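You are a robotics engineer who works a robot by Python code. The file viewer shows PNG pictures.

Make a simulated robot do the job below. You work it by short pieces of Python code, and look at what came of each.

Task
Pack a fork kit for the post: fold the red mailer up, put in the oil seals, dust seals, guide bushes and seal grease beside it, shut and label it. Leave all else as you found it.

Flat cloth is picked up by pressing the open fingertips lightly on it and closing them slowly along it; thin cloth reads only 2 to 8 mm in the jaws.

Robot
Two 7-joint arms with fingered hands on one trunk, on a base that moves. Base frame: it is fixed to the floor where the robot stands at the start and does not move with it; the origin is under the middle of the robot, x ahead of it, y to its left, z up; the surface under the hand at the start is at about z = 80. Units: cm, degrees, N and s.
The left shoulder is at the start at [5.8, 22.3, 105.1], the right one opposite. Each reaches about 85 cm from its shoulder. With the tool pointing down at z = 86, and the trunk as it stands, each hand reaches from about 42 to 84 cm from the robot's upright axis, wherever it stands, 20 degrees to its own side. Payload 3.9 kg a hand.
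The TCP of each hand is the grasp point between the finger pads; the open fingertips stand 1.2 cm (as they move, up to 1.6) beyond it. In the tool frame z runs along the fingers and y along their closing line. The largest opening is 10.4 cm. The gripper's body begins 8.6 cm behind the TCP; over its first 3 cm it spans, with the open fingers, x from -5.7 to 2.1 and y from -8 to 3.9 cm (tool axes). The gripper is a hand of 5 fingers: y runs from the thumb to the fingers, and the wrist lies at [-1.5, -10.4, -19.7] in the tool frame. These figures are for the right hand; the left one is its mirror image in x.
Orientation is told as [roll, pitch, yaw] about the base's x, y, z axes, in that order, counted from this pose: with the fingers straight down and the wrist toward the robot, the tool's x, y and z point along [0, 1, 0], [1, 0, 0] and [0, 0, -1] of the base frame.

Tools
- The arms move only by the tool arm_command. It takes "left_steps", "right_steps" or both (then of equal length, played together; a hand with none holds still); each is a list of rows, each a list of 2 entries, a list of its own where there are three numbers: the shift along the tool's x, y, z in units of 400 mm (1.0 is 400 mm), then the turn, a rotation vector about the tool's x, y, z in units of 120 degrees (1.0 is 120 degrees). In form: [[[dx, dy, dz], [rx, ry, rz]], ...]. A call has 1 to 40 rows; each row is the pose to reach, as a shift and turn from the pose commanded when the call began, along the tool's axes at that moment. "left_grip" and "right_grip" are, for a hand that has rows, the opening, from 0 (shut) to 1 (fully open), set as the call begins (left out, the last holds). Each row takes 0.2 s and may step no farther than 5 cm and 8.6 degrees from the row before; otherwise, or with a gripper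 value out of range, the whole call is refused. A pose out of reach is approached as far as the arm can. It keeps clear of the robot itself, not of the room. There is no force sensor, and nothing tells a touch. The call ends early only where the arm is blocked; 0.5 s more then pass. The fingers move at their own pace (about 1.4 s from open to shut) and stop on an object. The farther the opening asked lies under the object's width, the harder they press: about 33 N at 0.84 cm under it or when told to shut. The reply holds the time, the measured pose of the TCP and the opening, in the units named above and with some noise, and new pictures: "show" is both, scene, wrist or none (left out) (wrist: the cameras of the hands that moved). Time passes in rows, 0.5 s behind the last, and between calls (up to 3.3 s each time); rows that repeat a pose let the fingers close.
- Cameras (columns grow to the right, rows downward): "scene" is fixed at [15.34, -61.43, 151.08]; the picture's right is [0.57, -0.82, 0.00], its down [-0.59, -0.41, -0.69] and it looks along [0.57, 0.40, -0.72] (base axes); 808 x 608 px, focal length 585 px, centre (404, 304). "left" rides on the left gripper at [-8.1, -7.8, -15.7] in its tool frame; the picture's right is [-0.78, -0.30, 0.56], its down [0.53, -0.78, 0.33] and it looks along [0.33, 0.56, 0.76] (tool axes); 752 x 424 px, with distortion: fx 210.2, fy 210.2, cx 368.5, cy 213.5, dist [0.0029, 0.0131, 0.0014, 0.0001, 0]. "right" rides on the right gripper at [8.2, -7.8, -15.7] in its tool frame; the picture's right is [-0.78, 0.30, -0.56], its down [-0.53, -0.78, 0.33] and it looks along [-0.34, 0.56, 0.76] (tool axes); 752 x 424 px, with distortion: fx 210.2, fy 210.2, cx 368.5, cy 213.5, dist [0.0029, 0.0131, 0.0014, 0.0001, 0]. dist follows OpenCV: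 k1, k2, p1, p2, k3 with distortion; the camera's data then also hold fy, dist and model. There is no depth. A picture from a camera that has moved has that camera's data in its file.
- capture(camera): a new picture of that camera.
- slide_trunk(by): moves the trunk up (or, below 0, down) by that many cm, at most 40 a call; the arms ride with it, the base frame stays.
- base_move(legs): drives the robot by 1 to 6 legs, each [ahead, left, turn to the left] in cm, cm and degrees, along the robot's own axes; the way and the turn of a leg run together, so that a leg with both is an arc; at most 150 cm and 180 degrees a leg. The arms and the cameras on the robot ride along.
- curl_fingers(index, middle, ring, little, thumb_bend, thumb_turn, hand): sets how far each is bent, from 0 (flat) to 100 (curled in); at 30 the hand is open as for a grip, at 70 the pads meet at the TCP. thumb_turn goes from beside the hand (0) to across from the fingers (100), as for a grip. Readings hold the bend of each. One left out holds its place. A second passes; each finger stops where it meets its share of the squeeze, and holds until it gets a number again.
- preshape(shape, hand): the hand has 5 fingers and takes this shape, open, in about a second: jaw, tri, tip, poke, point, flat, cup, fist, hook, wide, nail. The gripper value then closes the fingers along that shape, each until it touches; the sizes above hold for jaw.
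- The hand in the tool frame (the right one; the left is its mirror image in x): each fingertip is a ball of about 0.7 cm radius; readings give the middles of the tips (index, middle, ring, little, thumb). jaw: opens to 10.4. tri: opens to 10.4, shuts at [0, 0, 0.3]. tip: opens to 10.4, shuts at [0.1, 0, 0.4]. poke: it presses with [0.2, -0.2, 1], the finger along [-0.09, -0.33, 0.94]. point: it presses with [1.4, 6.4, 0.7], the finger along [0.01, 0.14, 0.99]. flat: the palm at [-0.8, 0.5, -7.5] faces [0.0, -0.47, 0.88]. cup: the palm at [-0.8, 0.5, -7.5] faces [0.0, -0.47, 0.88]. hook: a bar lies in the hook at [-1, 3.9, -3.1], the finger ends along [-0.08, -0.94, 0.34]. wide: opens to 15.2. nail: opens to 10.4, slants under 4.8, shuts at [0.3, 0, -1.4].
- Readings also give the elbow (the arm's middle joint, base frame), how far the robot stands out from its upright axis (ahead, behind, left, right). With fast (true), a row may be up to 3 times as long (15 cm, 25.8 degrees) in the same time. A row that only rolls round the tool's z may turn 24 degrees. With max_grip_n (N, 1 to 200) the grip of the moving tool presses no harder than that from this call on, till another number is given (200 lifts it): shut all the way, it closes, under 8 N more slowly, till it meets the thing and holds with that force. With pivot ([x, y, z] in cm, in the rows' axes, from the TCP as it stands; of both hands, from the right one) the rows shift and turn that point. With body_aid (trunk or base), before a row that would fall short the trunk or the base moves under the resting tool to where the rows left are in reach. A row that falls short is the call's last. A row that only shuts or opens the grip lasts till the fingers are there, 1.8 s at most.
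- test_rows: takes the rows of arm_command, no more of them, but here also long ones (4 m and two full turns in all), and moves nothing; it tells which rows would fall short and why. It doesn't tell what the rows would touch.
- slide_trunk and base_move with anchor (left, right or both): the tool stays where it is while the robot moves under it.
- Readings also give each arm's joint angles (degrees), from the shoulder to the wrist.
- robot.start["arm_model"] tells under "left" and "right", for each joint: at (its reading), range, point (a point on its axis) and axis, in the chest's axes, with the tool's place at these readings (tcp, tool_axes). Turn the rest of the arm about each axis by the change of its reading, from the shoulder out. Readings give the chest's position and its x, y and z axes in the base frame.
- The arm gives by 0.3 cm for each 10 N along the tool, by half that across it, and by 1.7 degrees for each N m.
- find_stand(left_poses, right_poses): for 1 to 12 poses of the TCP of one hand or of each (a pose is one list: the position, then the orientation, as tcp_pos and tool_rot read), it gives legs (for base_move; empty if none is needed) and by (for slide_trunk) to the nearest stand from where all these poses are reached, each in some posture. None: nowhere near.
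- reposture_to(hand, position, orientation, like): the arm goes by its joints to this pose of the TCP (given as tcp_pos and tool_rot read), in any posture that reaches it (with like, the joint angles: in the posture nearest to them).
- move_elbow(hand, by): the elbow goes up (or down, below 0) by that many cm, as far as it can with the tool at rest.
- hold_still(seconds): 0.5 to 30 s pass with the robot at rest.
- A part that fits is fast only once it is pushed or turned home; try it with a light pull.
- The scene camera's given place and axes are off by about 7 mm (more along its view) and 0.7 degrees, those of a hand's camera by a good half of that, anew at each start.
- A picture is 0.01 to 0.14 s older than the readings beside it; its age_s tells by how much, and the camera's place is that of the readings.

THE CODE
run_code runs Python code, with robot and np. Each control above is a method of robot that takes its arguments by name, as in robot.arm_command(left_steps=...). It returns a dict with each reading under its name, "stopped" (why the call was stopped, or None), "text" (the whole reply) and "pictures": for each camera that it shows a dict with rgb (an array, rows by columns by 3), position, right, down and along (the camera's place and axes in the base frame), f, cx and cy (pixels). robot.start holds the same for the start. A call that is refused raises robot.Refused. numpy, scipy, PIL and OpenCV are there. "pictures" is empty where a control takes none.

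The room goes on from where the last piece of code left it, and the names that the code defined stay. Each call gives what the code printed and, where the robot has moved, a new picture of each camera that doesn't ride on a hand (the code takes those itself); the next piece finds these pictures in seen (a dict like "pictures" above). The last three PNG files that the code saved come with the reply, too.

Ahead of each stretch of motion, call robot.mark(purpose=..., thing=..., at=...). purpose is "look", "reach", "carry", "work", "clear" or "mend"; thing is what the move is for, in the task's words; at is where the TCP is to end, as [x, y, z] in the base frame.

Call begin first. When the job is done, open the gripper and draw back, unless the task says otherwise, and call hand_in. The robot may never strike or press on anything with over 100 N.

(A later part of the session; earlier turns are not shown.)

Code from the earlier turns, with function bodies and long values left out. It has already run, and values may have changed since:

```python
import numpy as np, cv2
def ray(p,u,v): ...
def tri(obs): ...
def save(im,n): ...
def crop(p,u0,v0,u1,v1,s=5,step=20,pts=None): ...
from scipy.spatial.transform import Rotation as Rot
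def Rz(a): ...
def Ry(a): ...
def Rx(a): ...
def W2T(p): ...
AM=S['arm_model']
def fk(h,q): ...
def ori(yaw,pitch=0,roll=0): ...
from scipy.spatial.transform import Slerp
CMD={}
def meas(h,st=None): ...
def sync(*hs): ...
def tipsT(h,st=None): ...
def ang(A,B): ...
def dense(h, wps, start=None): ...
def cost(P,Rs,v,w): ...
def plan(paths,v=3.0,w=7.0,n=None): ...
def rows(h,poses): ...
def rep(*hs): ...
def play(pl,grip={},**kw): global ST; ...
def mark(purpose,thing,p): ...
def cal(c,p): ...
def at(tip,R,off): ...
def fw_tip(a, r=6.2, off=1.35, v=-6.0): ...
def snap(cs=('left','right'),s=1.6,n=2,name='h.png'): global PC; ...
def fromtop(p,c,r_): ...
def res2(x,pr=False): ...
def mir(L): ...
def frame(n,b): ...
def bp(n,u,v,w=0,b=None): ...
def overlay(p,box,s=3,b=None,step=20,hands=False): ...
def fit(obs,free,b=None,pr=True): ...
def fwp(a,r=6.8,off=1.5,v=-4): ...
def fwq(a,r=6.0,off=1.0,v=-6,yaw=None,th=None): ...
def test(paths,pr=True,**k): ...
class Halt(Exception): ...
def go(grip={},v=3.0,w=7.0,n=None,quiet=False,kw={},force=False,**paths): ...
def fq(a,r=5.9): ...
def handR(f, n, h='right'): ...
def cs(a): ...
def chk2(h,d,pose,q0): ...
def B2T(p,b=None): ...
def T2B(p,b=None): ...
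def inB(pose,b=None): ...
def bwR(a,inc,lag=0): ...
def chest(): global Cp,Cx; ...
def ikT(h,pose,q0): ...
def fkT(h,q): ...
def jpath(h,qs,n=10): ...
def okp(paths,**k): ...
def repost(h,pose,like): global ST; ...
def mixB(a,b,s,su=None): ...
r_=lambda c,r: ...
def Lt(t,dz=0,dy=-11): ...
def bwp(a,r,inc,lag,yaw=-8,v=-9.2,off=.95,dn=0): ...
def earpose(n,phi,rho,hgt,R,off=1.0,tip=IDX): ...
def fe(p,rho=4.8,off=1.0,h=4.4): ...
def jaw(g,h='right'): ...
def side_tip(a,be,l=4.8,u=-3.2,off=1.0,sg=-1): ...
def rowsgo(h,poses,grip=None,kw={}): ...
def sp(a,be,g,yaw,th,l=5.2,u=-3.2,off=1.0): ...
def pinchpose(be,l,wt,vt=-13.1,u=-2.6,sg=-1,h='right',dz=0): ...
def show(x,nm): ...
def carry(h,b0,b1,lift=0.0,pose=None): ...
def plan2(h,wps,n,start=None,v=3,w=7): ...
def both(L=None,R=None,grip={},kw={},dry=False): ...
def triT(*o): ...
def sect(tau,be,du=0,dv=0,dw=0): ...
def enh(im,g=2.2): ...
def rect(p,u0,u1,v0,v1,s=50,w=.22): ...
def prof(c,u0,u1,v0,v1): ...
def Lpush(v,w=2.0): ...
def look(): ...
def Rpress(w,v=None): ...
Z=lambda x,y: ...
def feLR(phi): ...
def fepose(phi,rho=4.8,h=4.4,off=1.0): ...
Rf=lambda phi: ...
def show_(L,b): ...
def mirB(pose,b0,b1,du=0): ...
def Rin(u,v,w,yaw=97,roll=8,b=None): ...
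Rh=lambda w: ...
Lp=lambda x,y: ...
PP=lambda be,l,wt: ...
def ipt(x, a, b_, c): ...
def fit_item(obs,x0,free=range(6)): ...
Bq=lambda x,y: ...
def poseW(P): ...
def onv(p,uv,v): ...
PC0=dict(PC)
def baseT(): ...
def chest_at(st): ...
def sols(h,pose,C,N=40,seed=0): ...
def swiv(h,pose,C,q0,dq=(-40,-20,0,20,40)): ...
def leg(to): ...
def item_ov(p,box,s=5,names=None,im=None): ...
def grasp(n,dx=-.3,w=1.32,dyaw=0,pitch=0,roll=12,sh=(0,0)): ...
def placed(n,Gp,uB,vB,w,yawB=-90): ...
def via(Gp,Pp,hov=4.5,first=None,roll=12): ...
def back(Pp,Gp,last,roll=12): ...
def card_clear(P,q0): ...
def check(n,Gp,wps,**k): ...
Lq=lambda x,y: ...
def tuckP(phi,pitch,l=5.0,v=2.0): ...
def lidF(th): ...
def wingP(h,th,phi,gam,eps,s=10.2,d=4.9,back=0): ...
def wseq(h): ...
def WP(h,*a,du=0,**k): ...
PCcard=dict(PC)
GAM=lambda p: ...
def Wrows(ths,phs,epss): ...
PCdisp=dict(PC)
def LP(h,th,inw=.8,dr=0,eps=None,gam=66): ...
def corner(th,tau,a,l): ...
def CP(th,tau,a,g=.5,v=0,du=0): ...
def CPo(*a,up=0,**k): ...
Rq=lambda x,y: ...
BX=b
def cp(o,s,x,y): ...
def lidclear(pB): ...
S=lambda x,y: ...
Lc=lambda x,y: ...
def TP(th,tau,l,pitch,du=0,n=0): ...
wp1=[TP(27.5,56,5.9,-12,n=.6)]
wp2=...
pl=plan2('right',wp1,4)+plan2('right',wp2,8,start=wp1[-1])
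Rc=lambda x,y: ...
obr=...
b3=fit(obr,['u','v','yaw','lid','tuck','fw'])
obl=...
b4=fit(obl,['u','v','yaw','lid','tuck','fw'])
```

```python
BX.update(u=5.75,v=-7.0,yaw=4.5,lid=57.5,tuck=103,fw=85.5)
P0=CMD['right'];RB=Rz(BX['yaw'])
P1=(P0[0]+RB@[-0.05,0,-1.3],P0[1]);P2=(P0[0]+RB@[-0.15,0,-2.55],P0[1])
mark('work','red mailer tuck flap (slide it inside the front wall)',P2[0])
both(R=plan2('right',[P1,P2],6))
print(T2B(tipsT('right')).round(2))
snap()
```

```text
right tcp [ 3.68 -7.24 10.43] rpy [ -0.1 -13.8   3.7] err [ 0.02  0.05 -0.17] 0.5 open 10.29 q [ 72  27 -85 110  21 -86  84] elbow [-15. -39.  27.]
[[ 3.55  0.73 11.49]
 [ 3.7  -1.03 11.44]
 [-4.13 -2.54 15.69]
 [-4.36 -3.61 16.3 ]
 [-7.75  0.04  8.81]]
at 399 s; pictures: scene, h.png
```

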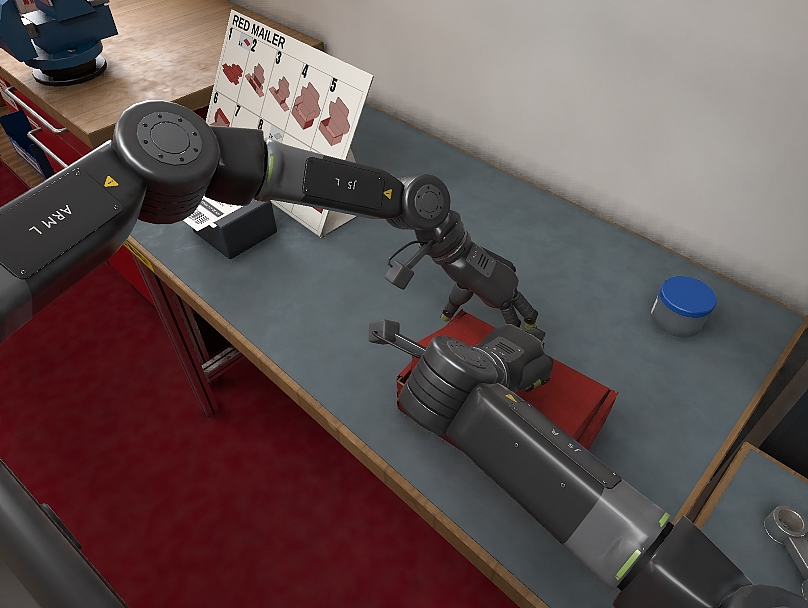

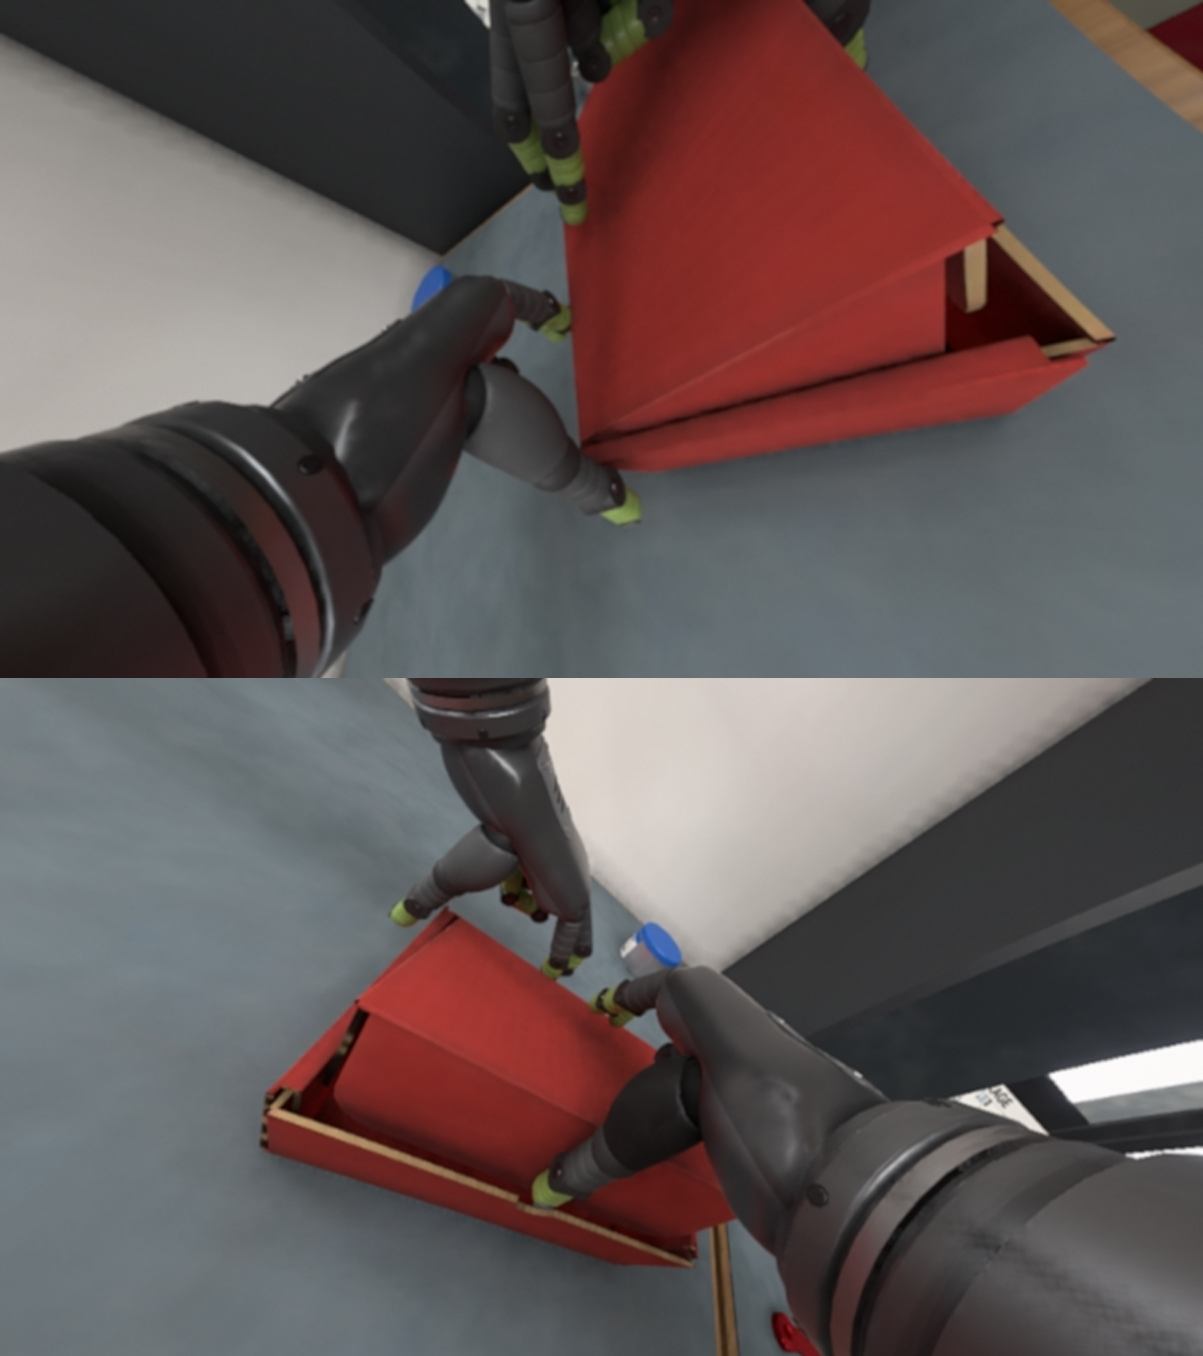

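```python
print(PCdisp.keys(),PC0.keys())
PCin=PC
save(crop(PCdisp['scene'],160,170,290,270,8,10),'s.png')
save(np.vstack([cv2.resize(p['left']['rgb'],None,fx=1.5,fy=1.5,interpolation=cv2.INTER_CUBIC) for p in (PCdisp,PC0)]),'h.png')
save(crop(PCcard['left'],0,0,376,300,3,20),'l.png')
```

```text
dict_keys(['scene', 'left', 'right']) dict_keys(['scene', 'left', 'right'])
at 399 s; pictures: s.png, h.png, l.png
```

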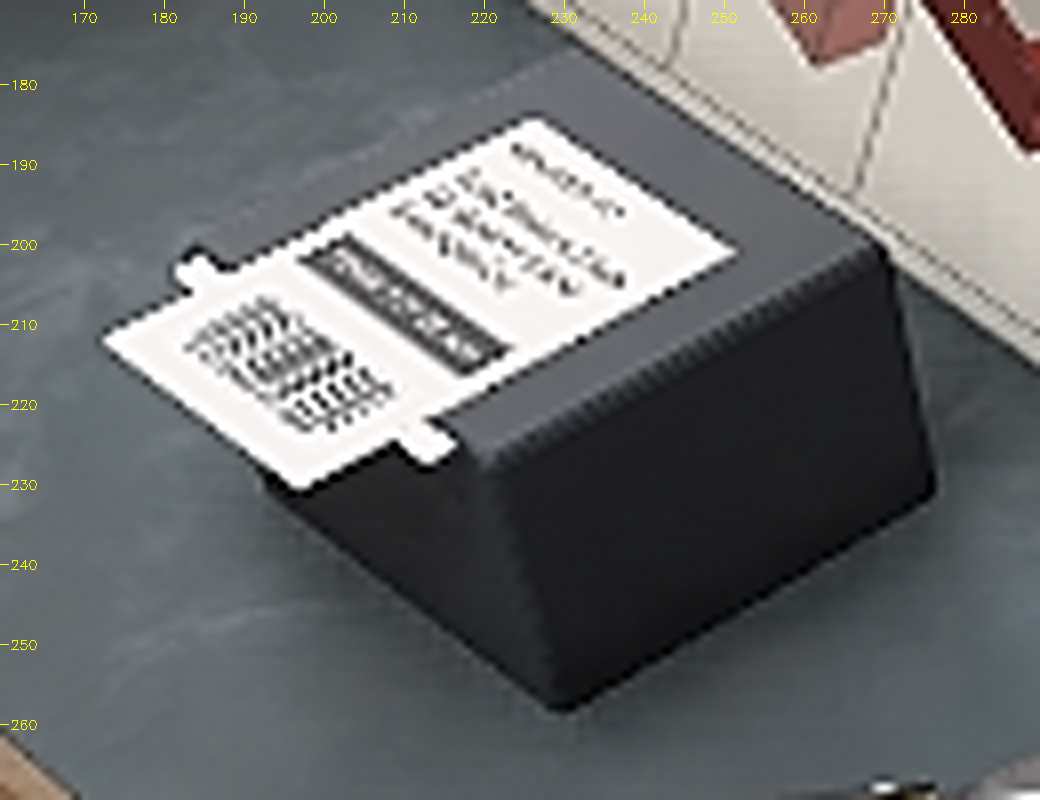

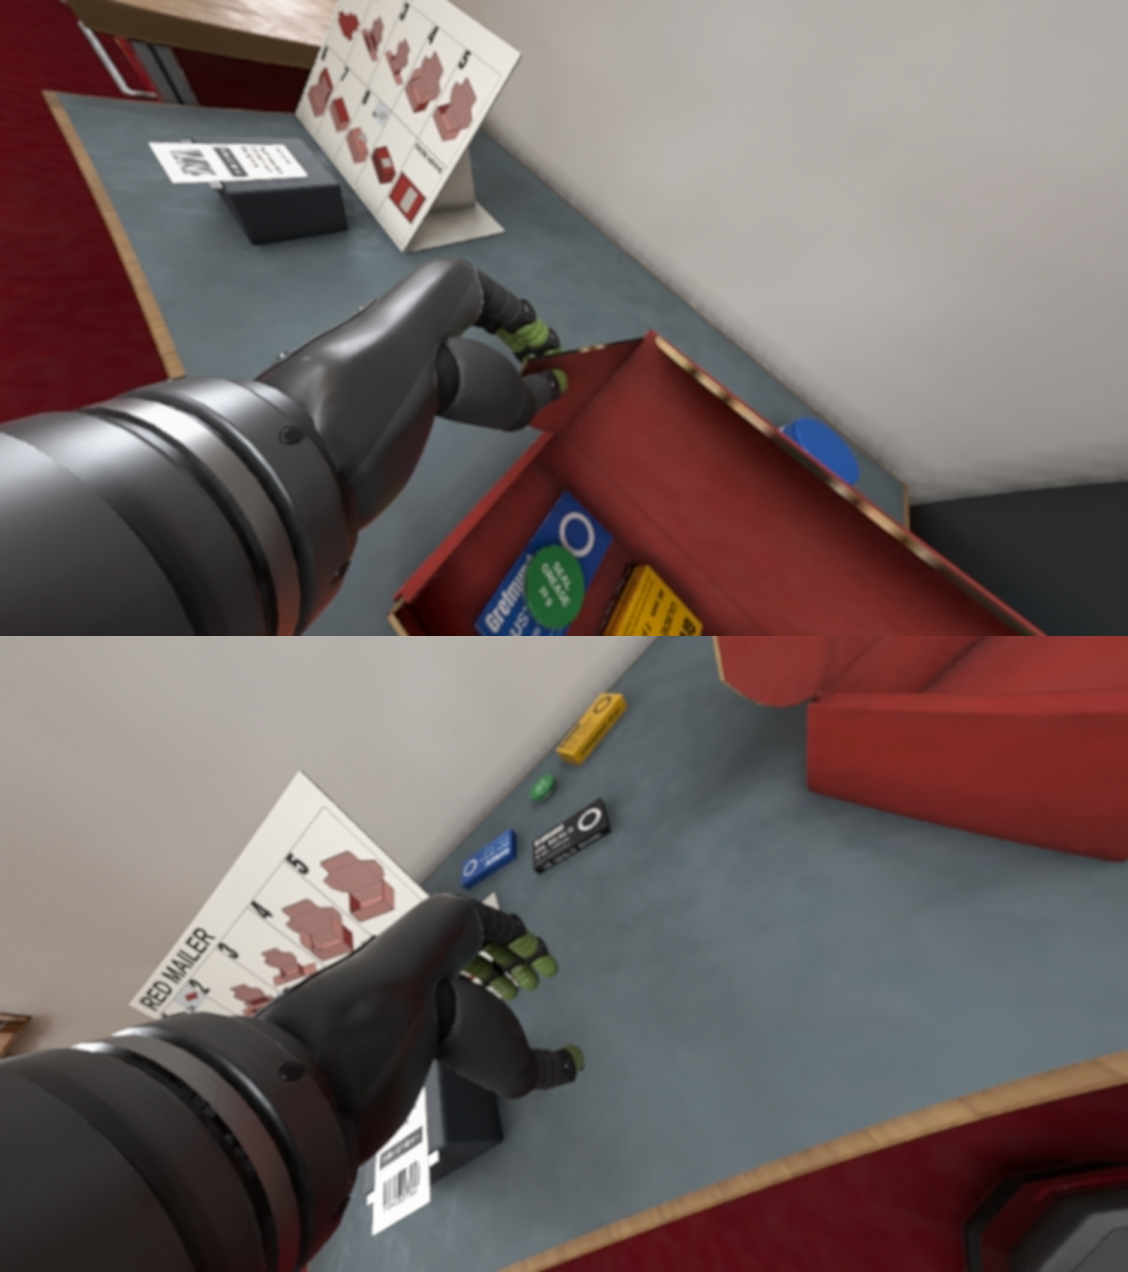

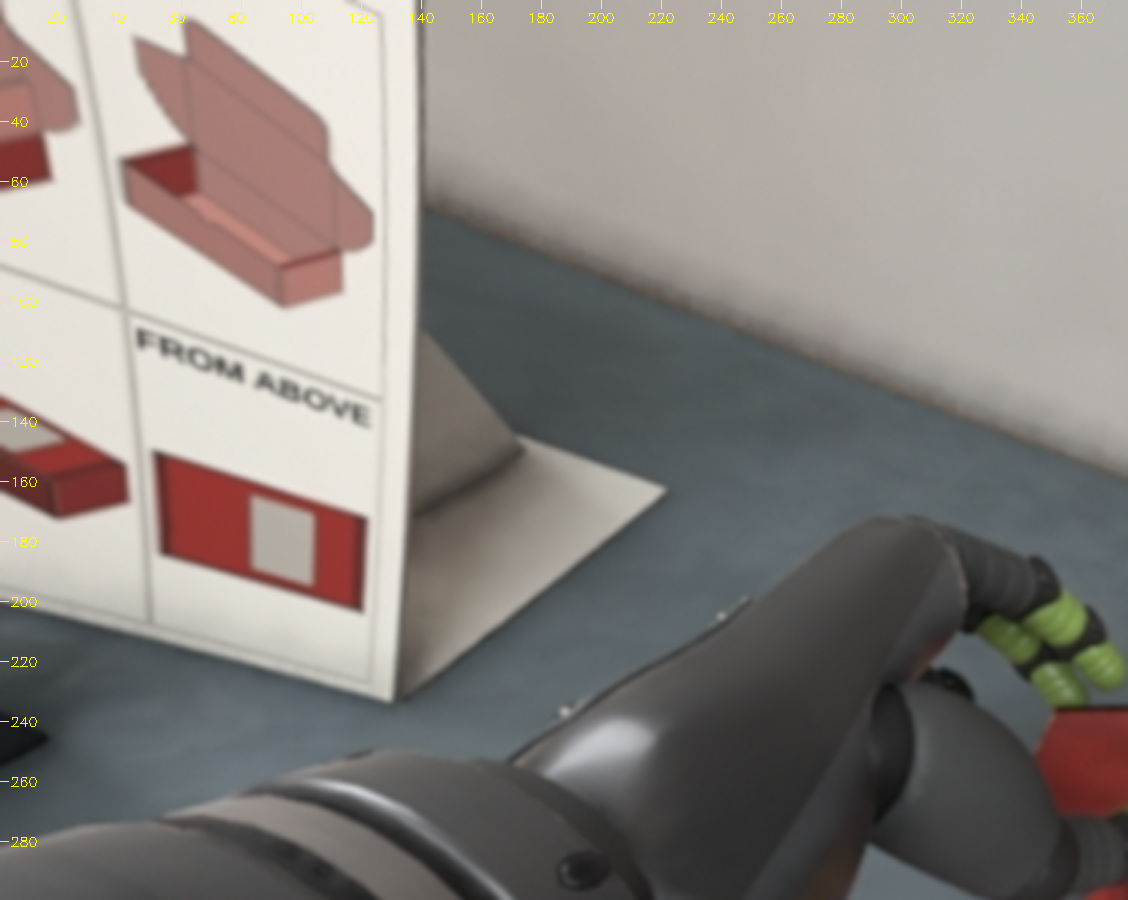

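```python
save(crop(PCdisp['left'],90,80,240,170,8,10),'l.png')
save(crop(PC0['left'],235,285,345,410,8,10),'r.png')
save(crop(PCcard['left'],40,135,135,215,10,10),'c.png')
```

```text
at 399 s; pictures: l.png, r.png, c.png
```

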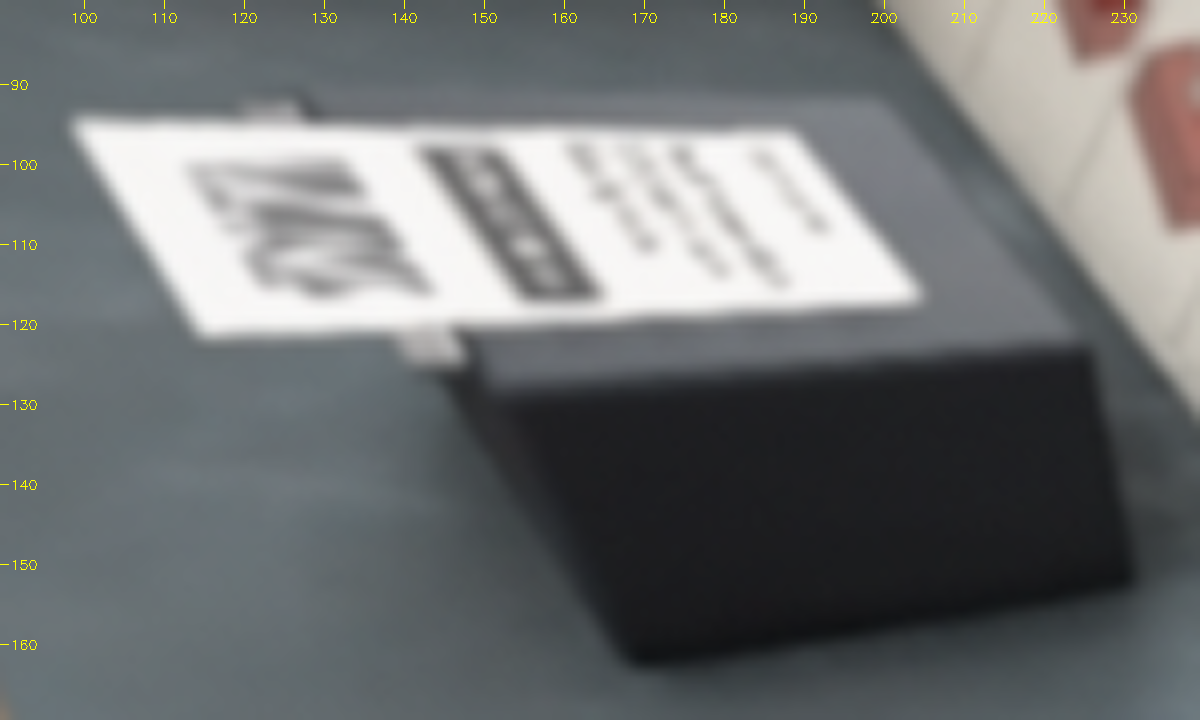

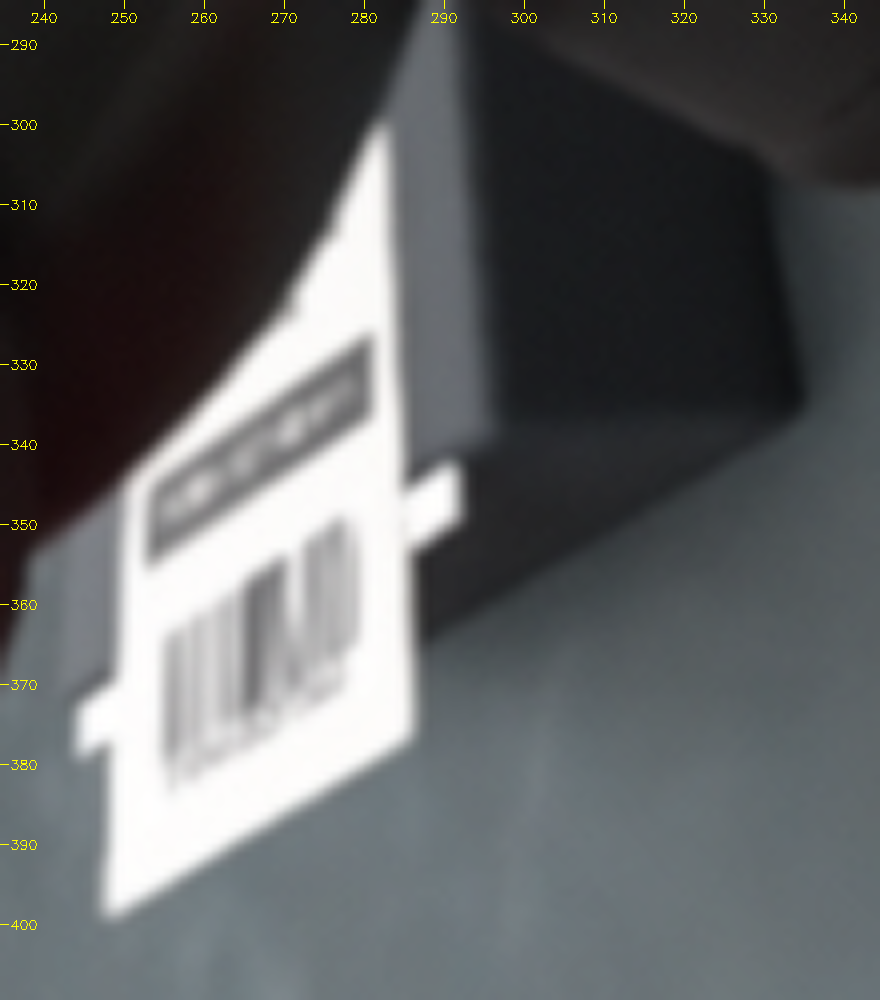

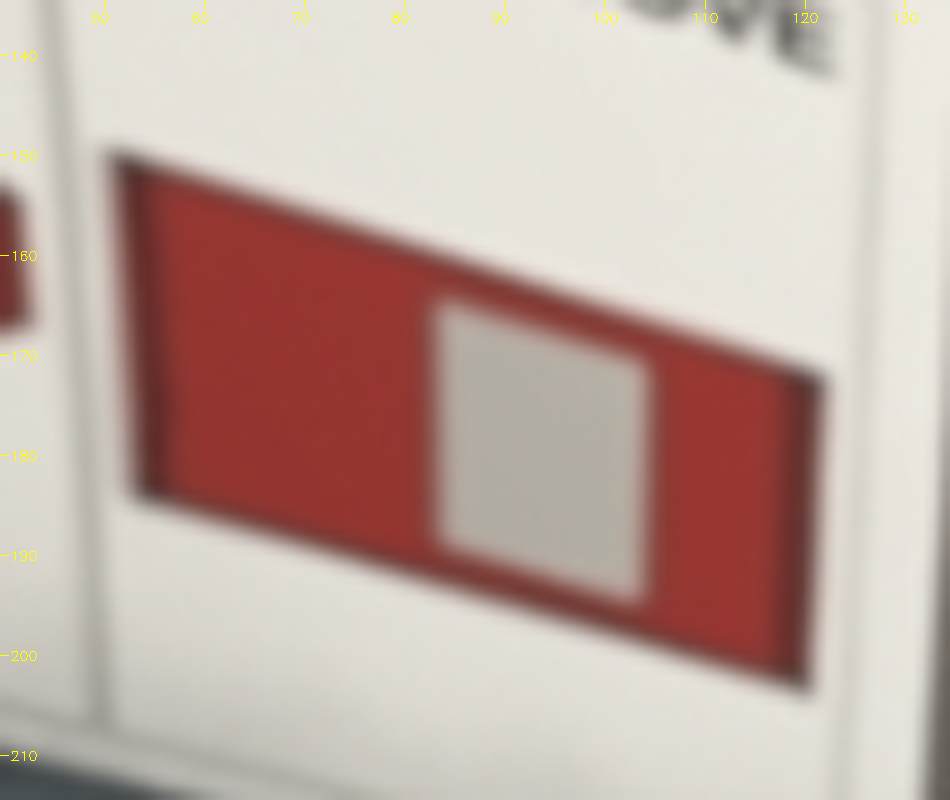

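```python
Sd=lambda x,y:cp((160,170),8,x,y);Ld=lambda x,y:cp((90,80),8,x,y);L0=lambda x,y:cp((235,285),8,x,y)
pp={'FL':[(PCdisp['scene'],*Sd(101,342)),(PCdisp['left'],*Ld(70,119)),(PC0['left'],*L0(103,920))],
    'FR':[(PCdisp['scene'],*Sd(300,492)),(PCdisp['left'],*Ld(200,339)),(PC0['left'],*L0(416,740))],
    'BL':[(PCdisp['scene'],*Sd(533,116)),(PCdisp['left'],*Ld(793,130))],
    'BR':[(PCdisp['scene'],*Sd(740,252)),(PCdisp['left'],*Ld(926,301))],
    'barR':[(PCdisp['scene'],*Sd(432,466)),(PCdisp['left'],*Ld(418,368)),(PC0['left'],*L0(462,520))],
    'barL':[(PCdisp['scene'],*Sd(172,270)),(PCdisp['left'],*Ld(238,105)),(PC0['left'],*L0(75,760))],
    'boxFRtop':[(PCdisp['scene'],*Sd(488,472)),(PCdisp['left'],*Ld(492,395)),(PC0['left'],*L0(498,432))],
    'boxFRbot':[(PCdisp['scene'],*Sd(562,715)),(PCdisp['left'],*Ld(630,670)),(PC0['left'],*L0(808,412))],
    'boxBRtop':[(PCdisp['scene'],*Sd(888,245)),(PCdisp['left'],*Ld(1092,342))]}
LB={}
for k,o in pp.items():
    X,r=tri(o);LB[k]=W2T(X);print(k,LB[k].round(2),r)
# card panel
Cc=lambda x,y:cp((40,135),10,x,y)
p=PCcard['left']
def nrm(uv):
    d=ray(p,*uv);return np.array([d@p['right'],d@p['down']])/(d@p['along'])
src=np.float32([nrm(Cc(*q)) for q in [(107,145),(828,376),(813,696),(133,499)]]);dst=np.float32([(12.1,7.85),(-12.1,7.85),(-12.1,-7.85),(12.1,-7.85)])
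Hh_=cv2.getPerspectiveTransform(src,dst)
print(cv2.perspectiveTransform(np.float32([[nrm(Cc(*q)) for q in [(433,293),(652,362),(647,606),(439,546)]]]),Hh_).round(2))
```

```text
FL [-4.37 58.64  7.1 ] [array([ 0.3, -1.1]), array([0.7, 0.9]), array([0.1, 1.3])]
FR [-4.34 50.75  7.13] [array([ 0.3, -0.5]), array([0.6, 0.4]), array([0. , 1.2])]
BL [ 7.16 58.92  7.07] [array([ 0.1, -0.6]), array([-0.2,  0.5])]
BR [ 7.17 50.85  7.2 ] [array([ 0. , -0.4]), array([-0.1,  0.4])]
barR [-1.8  49.68  6.96] [array([ 0.3, -0.6]), array([0.3, 0.6]), array([-0.1,  0.8])]
barL [-1.96 59.62  7.15] [array([ 0.3, -0.5]), array([ 0.3, -0.1]), array([0.5, 1. ])]
boxFRtop [-0.97 48.73  6.89] [array([ 0.6, -0.9]), array([0.5, 0.5]), array([0.2, 1.6])]
boxFRbot [-0.94 48.64 -0.15] [array([ 0.5, -0.5]), array([0.3, 0.4]), array([-0.2,  1.1])]
boxBRtop [ 9.96 49.13  6.85] [array([ 0.1, -0.7]), array([-0.2,  0.6])]
[[[ 1.86  5.85]
  [-5.71  5.88]
  [-5.7  -5.82]
  [ 1.81 -5.89]]]
at 399 s; pictures: none, as the robot has not moved
```

```python
for j in robot.start['arm_model']['left']['joints'] if 'joints' in robot.start['arm_model']['left'] else []: print(j['range'])
print(robot.start['arm_model']['left'].keys())
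def up_ori(yaw,down): return Rz(yaw)@Ry(down)@Rx(180)@ori(0,-90)
print(up_ori(0,15).round(2))
Rcur=CMD['left'][1]
Pup=(CMD['left'][0]+[1.0,2,8],Rcur)
for nm,R in (('down',ori(0,-80)),('down20',ori(20,-80)),('up',up_ori(0,5)),('up20',up_ori(20,5))):
    Pg=(np.array([-3.3,54.75,7.1]),R);Pa=(Pg[0]-R[:,2]*5,R)
    print(nm,Rot.from_matrix(R@Rcur.T).magnitude()*57.3)
    test({'left':[Pup,Pa,Pg]},v=4,w=8)
```

```text
dict_keys(['at', 'range', 'point', 'axis', 'slides', 'tcp', 'tool_axes'])
[[ 0.   -0.26  0.97]
 [-1.   -0.    0.  ]
 [ 0.   -0.97 -0.26]]
down 98.64252632704391
20 rows: every row is in reach
down20 110.66961345855422
20 rows: every row is in reach
up 127.05539539907987
22 rows: every row is in reach
up20 114.83332115743507
20 rows: every row is in reach
at 399 s; pictures: scene
```

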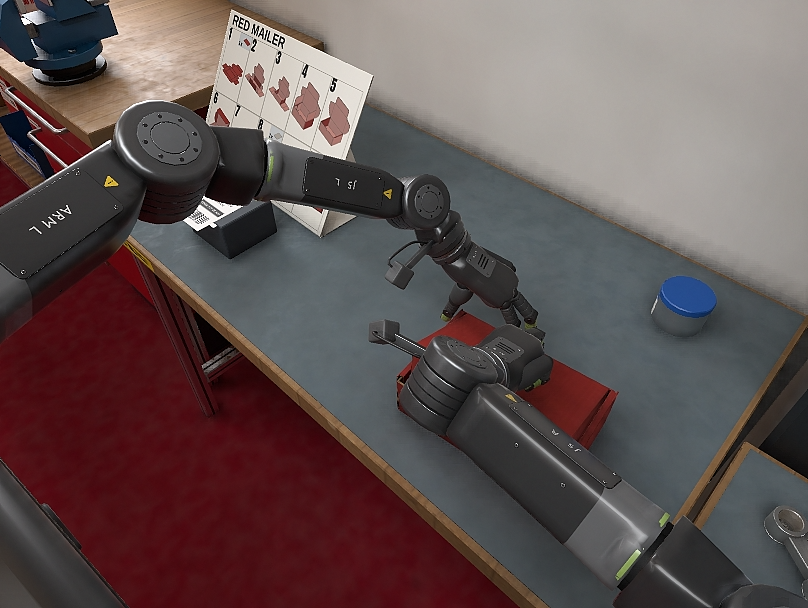

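```python
print(np.array(AM['left']['range']))
rng=np.random.default_rng(0)
for nm,Rg,Rp in (('down',ori(0,-85),ori(4.5,-72)),('up',up_ori(0,3),up_ori(4.5,16))):
    Pg=(np.array([-3.3,54.75,7.1]),Rg);Pa=(Pg[0]-Rg[:,2]*5,Rg)
    Pp=(B2T([-4.8,-1.9,11.2]),Rp)
    print(nm)
    test({'left':[Pup,Pa,Pg,(Pg[0]+[-3,0,6],Rg),(Pp[0]+[-2,0,4],Rp),Pp]},v=4.5,w=8)
    for P in (Pg,Pp):
        out=[]
        for i in range(25):
            lo,hi=np.array(AM['left']['range']).T
            q,e=ikT('left',P,rng.uniform(lo*.7,hi*.7))
            if e<.05: out.append((np.min(np.minimum(q-lo,hi-q)),q))
        out.sort(key=lambda x:-x[0])
        for m,q in out[:4]: print('  ',round(m),q.round(),fkT('left',q)[2].round() if len(fkT('left',q))>2 else '')
```

```text
[[ -66.  170.]
 [ -23.  147.]
 [-147.  147.]
 [   2.  144.]
 [-164.  164.]
 [-115.  115.]
 [-172.  172.]]
down
36 rows: left hand would fall short: row 34 (row 34: the arm would meet the robot's body; short by 0.6 cm and 0.0 degrees; another posture of the arm reaches the last pose; with body_aid the robot looks for a place from which the rows are in reach)
   37 [ 15.  46. -11.  39.  23.  71.  34.] 
   37 [ 24.  25.  53.  39. -53.  77.  58.] 
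   37 [ 18.  31.  32.  39. -28.  72.  51.] 
   37 [ 17.  49. -25.  39.  36.  73.  30.] 
   28 [ 26.   5. -70.  90. -85. -69.  92.] 
   27 [ 44.   8. -92.  90. -67. -88.  97.] 
   25 [ 21.   2. -64.  90. -90. -63.  92.] 
   21 [  13.   -2.  -54.   90. -100.  -53.   93.] 
up
38 rows: left hand would fall short: row 35, 36, 37, 38 (row 35: the arm would meet the other arm; short by 1.1 cm and 0.0 degrees; the last pose is in reach with the trunk moved by 10.0 cm; with body_aid the robot looks for a place from which the rows are in reach)
   58 [ 41.  87. -70.  86. -62.  11. -32.] 
   58 [  6.  84. -30.  86. -73.  14. -25.] 
   58 [ 50.  87. -79.  86. -61.  10. -32.] 
   58 [ 20.  86. -46.  86. -69.  12. -27.] 
   26 [ 82.   3. -97.  98.  42. -89. -82.] 
   25 [ 84.   2. -99.  98.  43. -87. -80.] 
   25 [  85.    2. -101.   98. -136.   86.  101.] 
   25 [  86.    2. -102.   98.   45.  -86.  -78.]
at 399 s; pictures: scene
```

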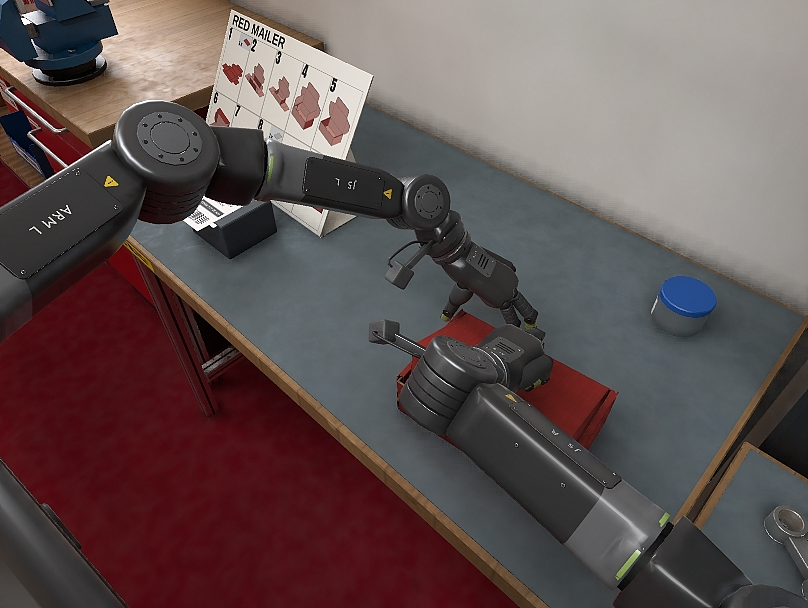

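```python
FI=np.array([0,5.9,.4]);RBp=ori(0,-14)
def FP(u,w,v=0,R=RBp,off=.2):
    P=inB(at([u,v,w],R,FI));return P[0]+[0,0,off],P[1]
def LP(th,a=2.2):
    Hh,es,en=lidF(th);F=Hh+(14.85-a)*es-1.0*en;return FP(F[0],F[2])
P0=CMD['right']
P1=(P0[0]+RB@[-1.3,0,0.25],P0[1])
w1=[P1,FP(-1.5,13.5),FP(-3.4,14.3),LP(23)]
w2=[LP(15),LP(7),LP(-1)]
plR=plan2('right',w1,8)+plan2('right',w2,9,start=w1[-1])
for P in plR: print(T2B(P[0]+P[1]@FI).round(2),end='; ')
RG=up_ori(-8,2)
PL0=CMD['left'];Rc0=PL0[1]
sl=Slerp([0,1],Rot.from_matrix([Rc0,RG]))
Ri=lambda t:sl([t])[0].as_matrix()
PGL=(np.array([-3.4,54.75,7.1]),RG);PAL=(PGL[0]-RG[:,2]*4.5+[0,0,.3],RG)
wl=[(PL0[0]+[1.2,.3,1.0],Rc0),(PL0[0]+[1.0,2.0,7.5],Rc0),(np.array([5,20,18.]),Ri(.3)),(np.array([-5,40,15.]),Ri(.75)),(np.array([-9,51,10.]),Ri(.97)),PAL]
plL=plan({'left':wl},3.6,8)['left']
print(len(plL),len(plR))
for P in plL:
    X=np.array([P[0]+P[1]@np.array(v) for v in ([-.9,5.9,.35],[0,-6,.2],[0,7,-4],[-8.1,-7.8,-15.7],[5.7,3.9,-9])])
    print(P[0].round(1),'minw',X[:,2].min().round(1),'maxu',X[:,0].max().round(1),'lidclear',min(round(float(lidclear(T2B(x))),1) for x in X))
both(L=plL,R=plR,dry=True)
```

```text
[ 3.07 -0.26 11.75]; [ 1.93 -0.23 12.04]; [ 0.85 -0.16 12.5 ]; [-0.19 -0.08 13.05]; [-1.24 -0.01 13.58]; [-2.3  0.  14.1]; [-3.39  0.   14.5 ]; [-3.78  0.   14.01]; [-3.95  0.   13.69]; [-4.22  0.   13.09]; [-4.46  0.   12.48]; [-4.66  0.   11.86]; [-4.84  0.   11.23]; [-4.98 -0.   10.59]; [-5.09 -0.    9.94]; [-5.17  0.    9.29]; [-5.2   0.    8.93]; 22 17
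[13.8  2.6  7.5] minw 7.1 maxu 19.5 lidclear 2.1
[13.8  3.3 10.9] minw 10.5 maxu 19.5 lidclear 3.4
[13.6  4.5 14. ] minw 13.6 maxu 19.2 lidclear 5.9
[12.7  6.6 15.3] minw 14.6 maxu 17.5 lidclear 6.2
[11.1  9.5 16.4] minw 15.2 maxu 15.0 lidclear 5.9
[ 9.4 12.4 17.1] minw 15.5 maxu 12.4 lidclear 5.4
[ 7.6 15.4 17.6] minw 15.6 maxu 9.8 lidclear 6.4
[ 5.9 18.4 17.9] minw 15.5 maxu 7.0 lidclear 8.4
[ 4.3 21.3 18. ] minw 15.0 maxu 4.9 lidclear 10.0
[ 2.9 24.  17.9] minw 14.4 maxu 3.8 lidclear 12.2
[ 1.5 26.5 17.6] minw 13.7 maxu 2.7 lidclear 15.1
[ 0.2 29.  17.3] minw 13.0 maxu 1.6 lidclear 17.6
[-1.1 31.5 16.9] minw 12.1 maxu 0.5 lidclear 19.6
[-2.3 34.  16.4] minw 11.3 maxu -0.7 lidclear 22.2
[-3.5 36.6 15.8] minw 10.4 maxu -1.9 lidclear 25.2
[-4.7 39.2 15.2] minw 9.6 maxu -3.1 lidclear 28.7
[-5.9 42.  14.4] minw 8.6 maxu -4.5 lidclear 32.5
[-7.3 44.8 13.2] minw 7.2 maxu -6.1 lidclear 36.6
[-8.5 47.7 11.7] minw 5.3 maxu -7.5 lidclear 40.8
[-9.  50.8 10.1] minw 3.4 maxu -8.4 lidclear 44.9
[-8.4 53.8  8.5] minw 1.7 maxu -8.0 lidclear 47.9
[-7.9 55.4  7.6] minw 0.7 maxu -7.4 lidclear 49.4
22 rows ok
at 399 s; pictures: scene
```

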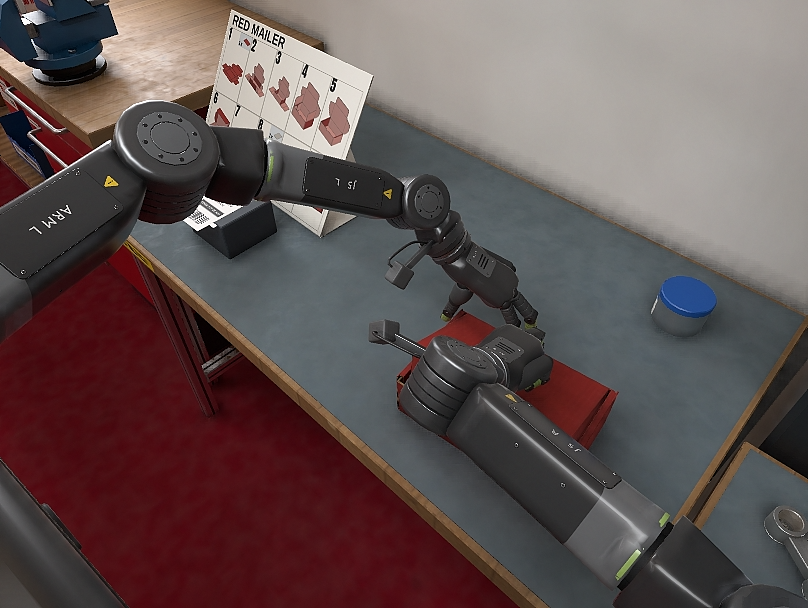

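```python
w1=[P1,FP(-1.5,13.5),FP(-3.5,14.3)]
plR=plan2('right',w1,7)
plL=[PL0]+plan2('left',[(PL0[0]+[1.0,.3,0.8],Rc0),(PL0[0]+[1.0,2.0,7.5],Rc0),(np.array([11.,9.5,16.5]),Ri(.08))],6)
mark('reach','red mailer lid (to press it home)',w1[-1][0])
both(L=plL,R=plR)
snap(('right',))
save(crop(PC['scene'],370,290,640,510,4,20),'s.png')
```

```text
left tcp [11.03  9.68 16.54] rpy [ 12.2   2.9 -77.1] err [0.03 0.18 0.04] 0.3 open 10.26 q [ 112   25 -128   69  -33   42  110] elbow [-20.  30.  46.]
right tcp [-3.42 -7.62 13.24] rpy [ -0.1 -14.    4.5] err [ 0.12  0.11 -0.22] 0.1 open 10.24 q [ 73  28 -84 125  22 -98  88] elbow [-15. -40.  27.]
at 402 s; pictures: scene, h.png, s.png
```

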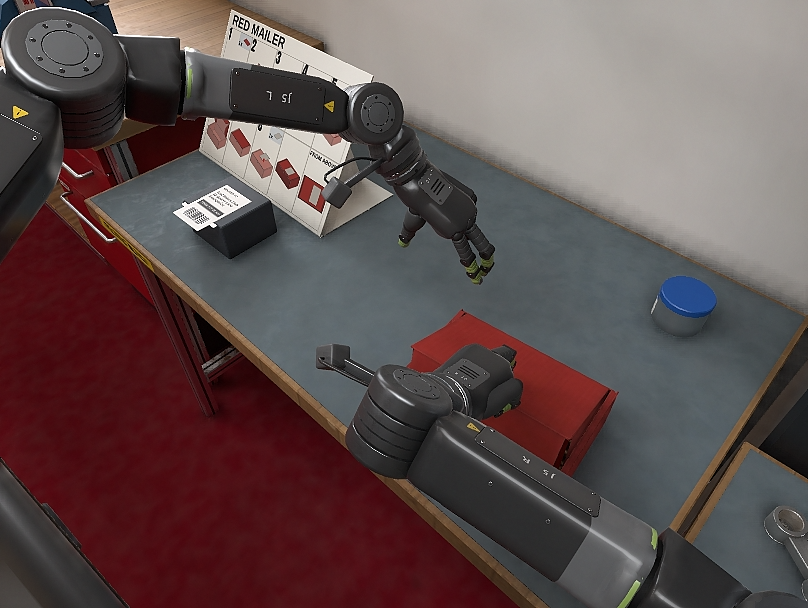

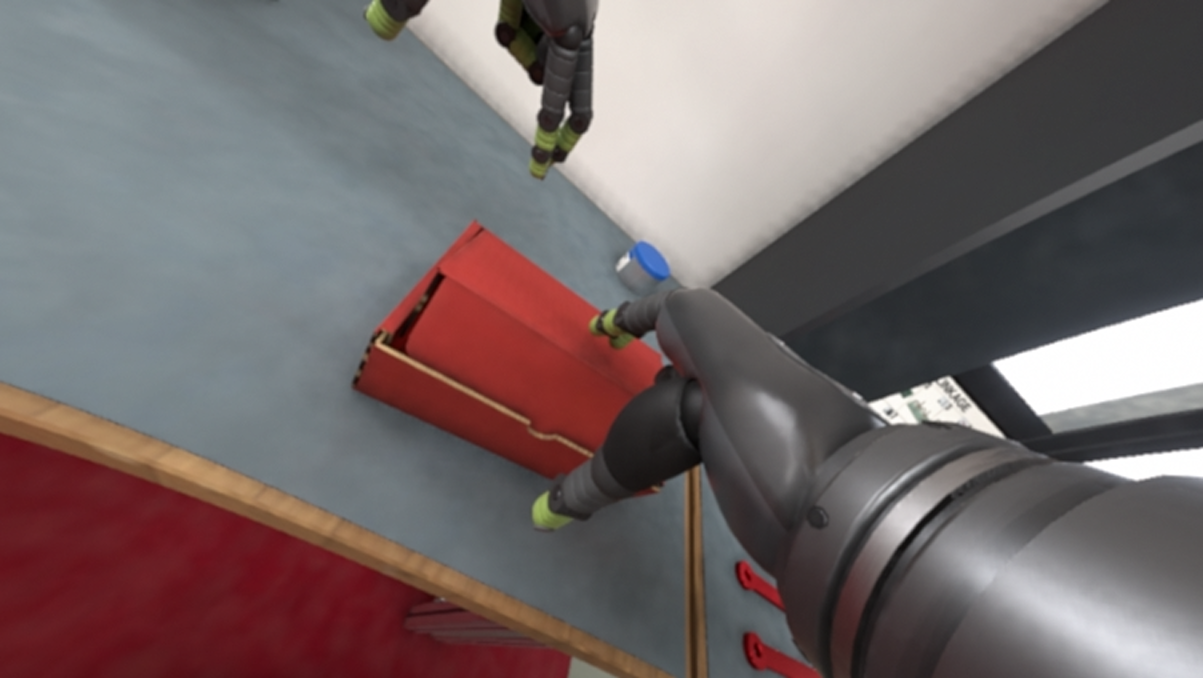

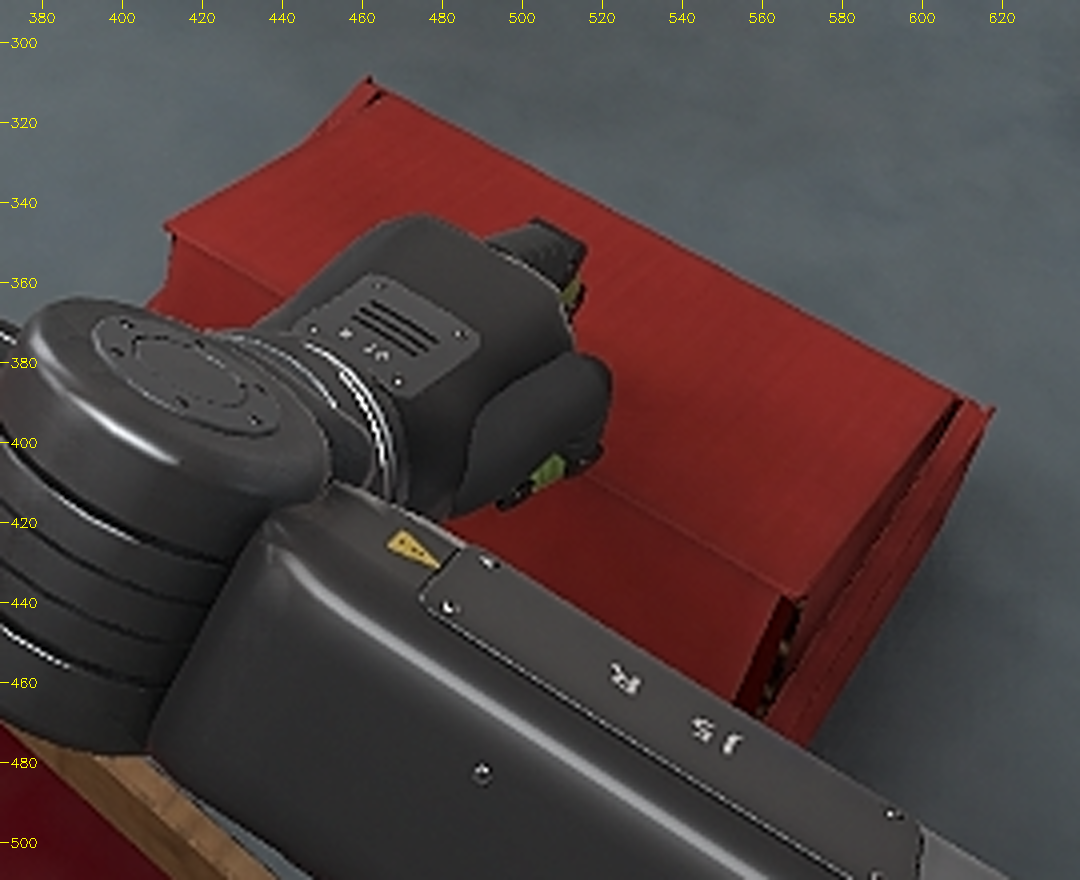

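```python
obs=[('scene','oL',7.8,19.8,S(369,75)),('scene','oR',7.8,-19.8,S(996,410)),('scene','lid',30.25,10.95,S(163,228)),('scene','lid',30.25,-10.95,S(800,598))]
b=fit(obs,['u','v','yaw','lid']);print('theta',90-(b['bw']-90+b['lid']))
BX.update(u=b['u']+.25,v=b['v']+.1,yaw=b['yaw'],lid=b['lid'])
w2=[LP(21),LP(14),LP(7),LP(-1)]
plR=plan2('right',w2,12)
wl=[(np.array([5,21,17.5]),Ri(.33)),(np.array([-5,40,15.]),Ri(.75)),(np.array([-9,51,10.]),Ri(.97)),PAL]
plL=plan({'left':wl},3.6,8)['left']
print(len(plL))
mark('work','red mailer lid (press it home); other hand to the label',w2[-1][0])
both(L=plL,R=plR,grip={'left':.25})
print(T2B(tipsT('right')).round(2))
snap()
save(crop(PC['scene'],370,290,640,510,4,20),'s.png')
```

```text
{'u': 5.3, 'v': -7.2, 'yaw': 6.1, 'lid': 65.6} res [ 0.6  1.3 -2.1 -0.8  0.5 -0.3 -0.   0.5]
theta 22.924642750724857
18
left tcp [-8.03 55.55  7.57] rpy [  5.8  87.8 177.6] err [-0.18  0.18  0.01] 0.4 open 2.79 q [ 118   94 -148   83  -22   20  -79] elbow [-51.  48.  35.]
right tcp [-5.41 -8.04  7.81] rpy [ -0.2 -14.    6.1] err [-0.03  0.18 -0.08] 0.2 open 10.3 q [ 67  30 -91 125  13 -94  91] elbow [-17. -41.  24.]
[[ -5.32   1.1    8.87]
 [ -5.2   -0.68   8.8 ]
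 [-13.06  -2.3   13.06]
 [-13.27  -3.37  13.67]
 [-16.69   0.21   6.17]]
at 406 s; pictures: scene, h.png, s.png
```

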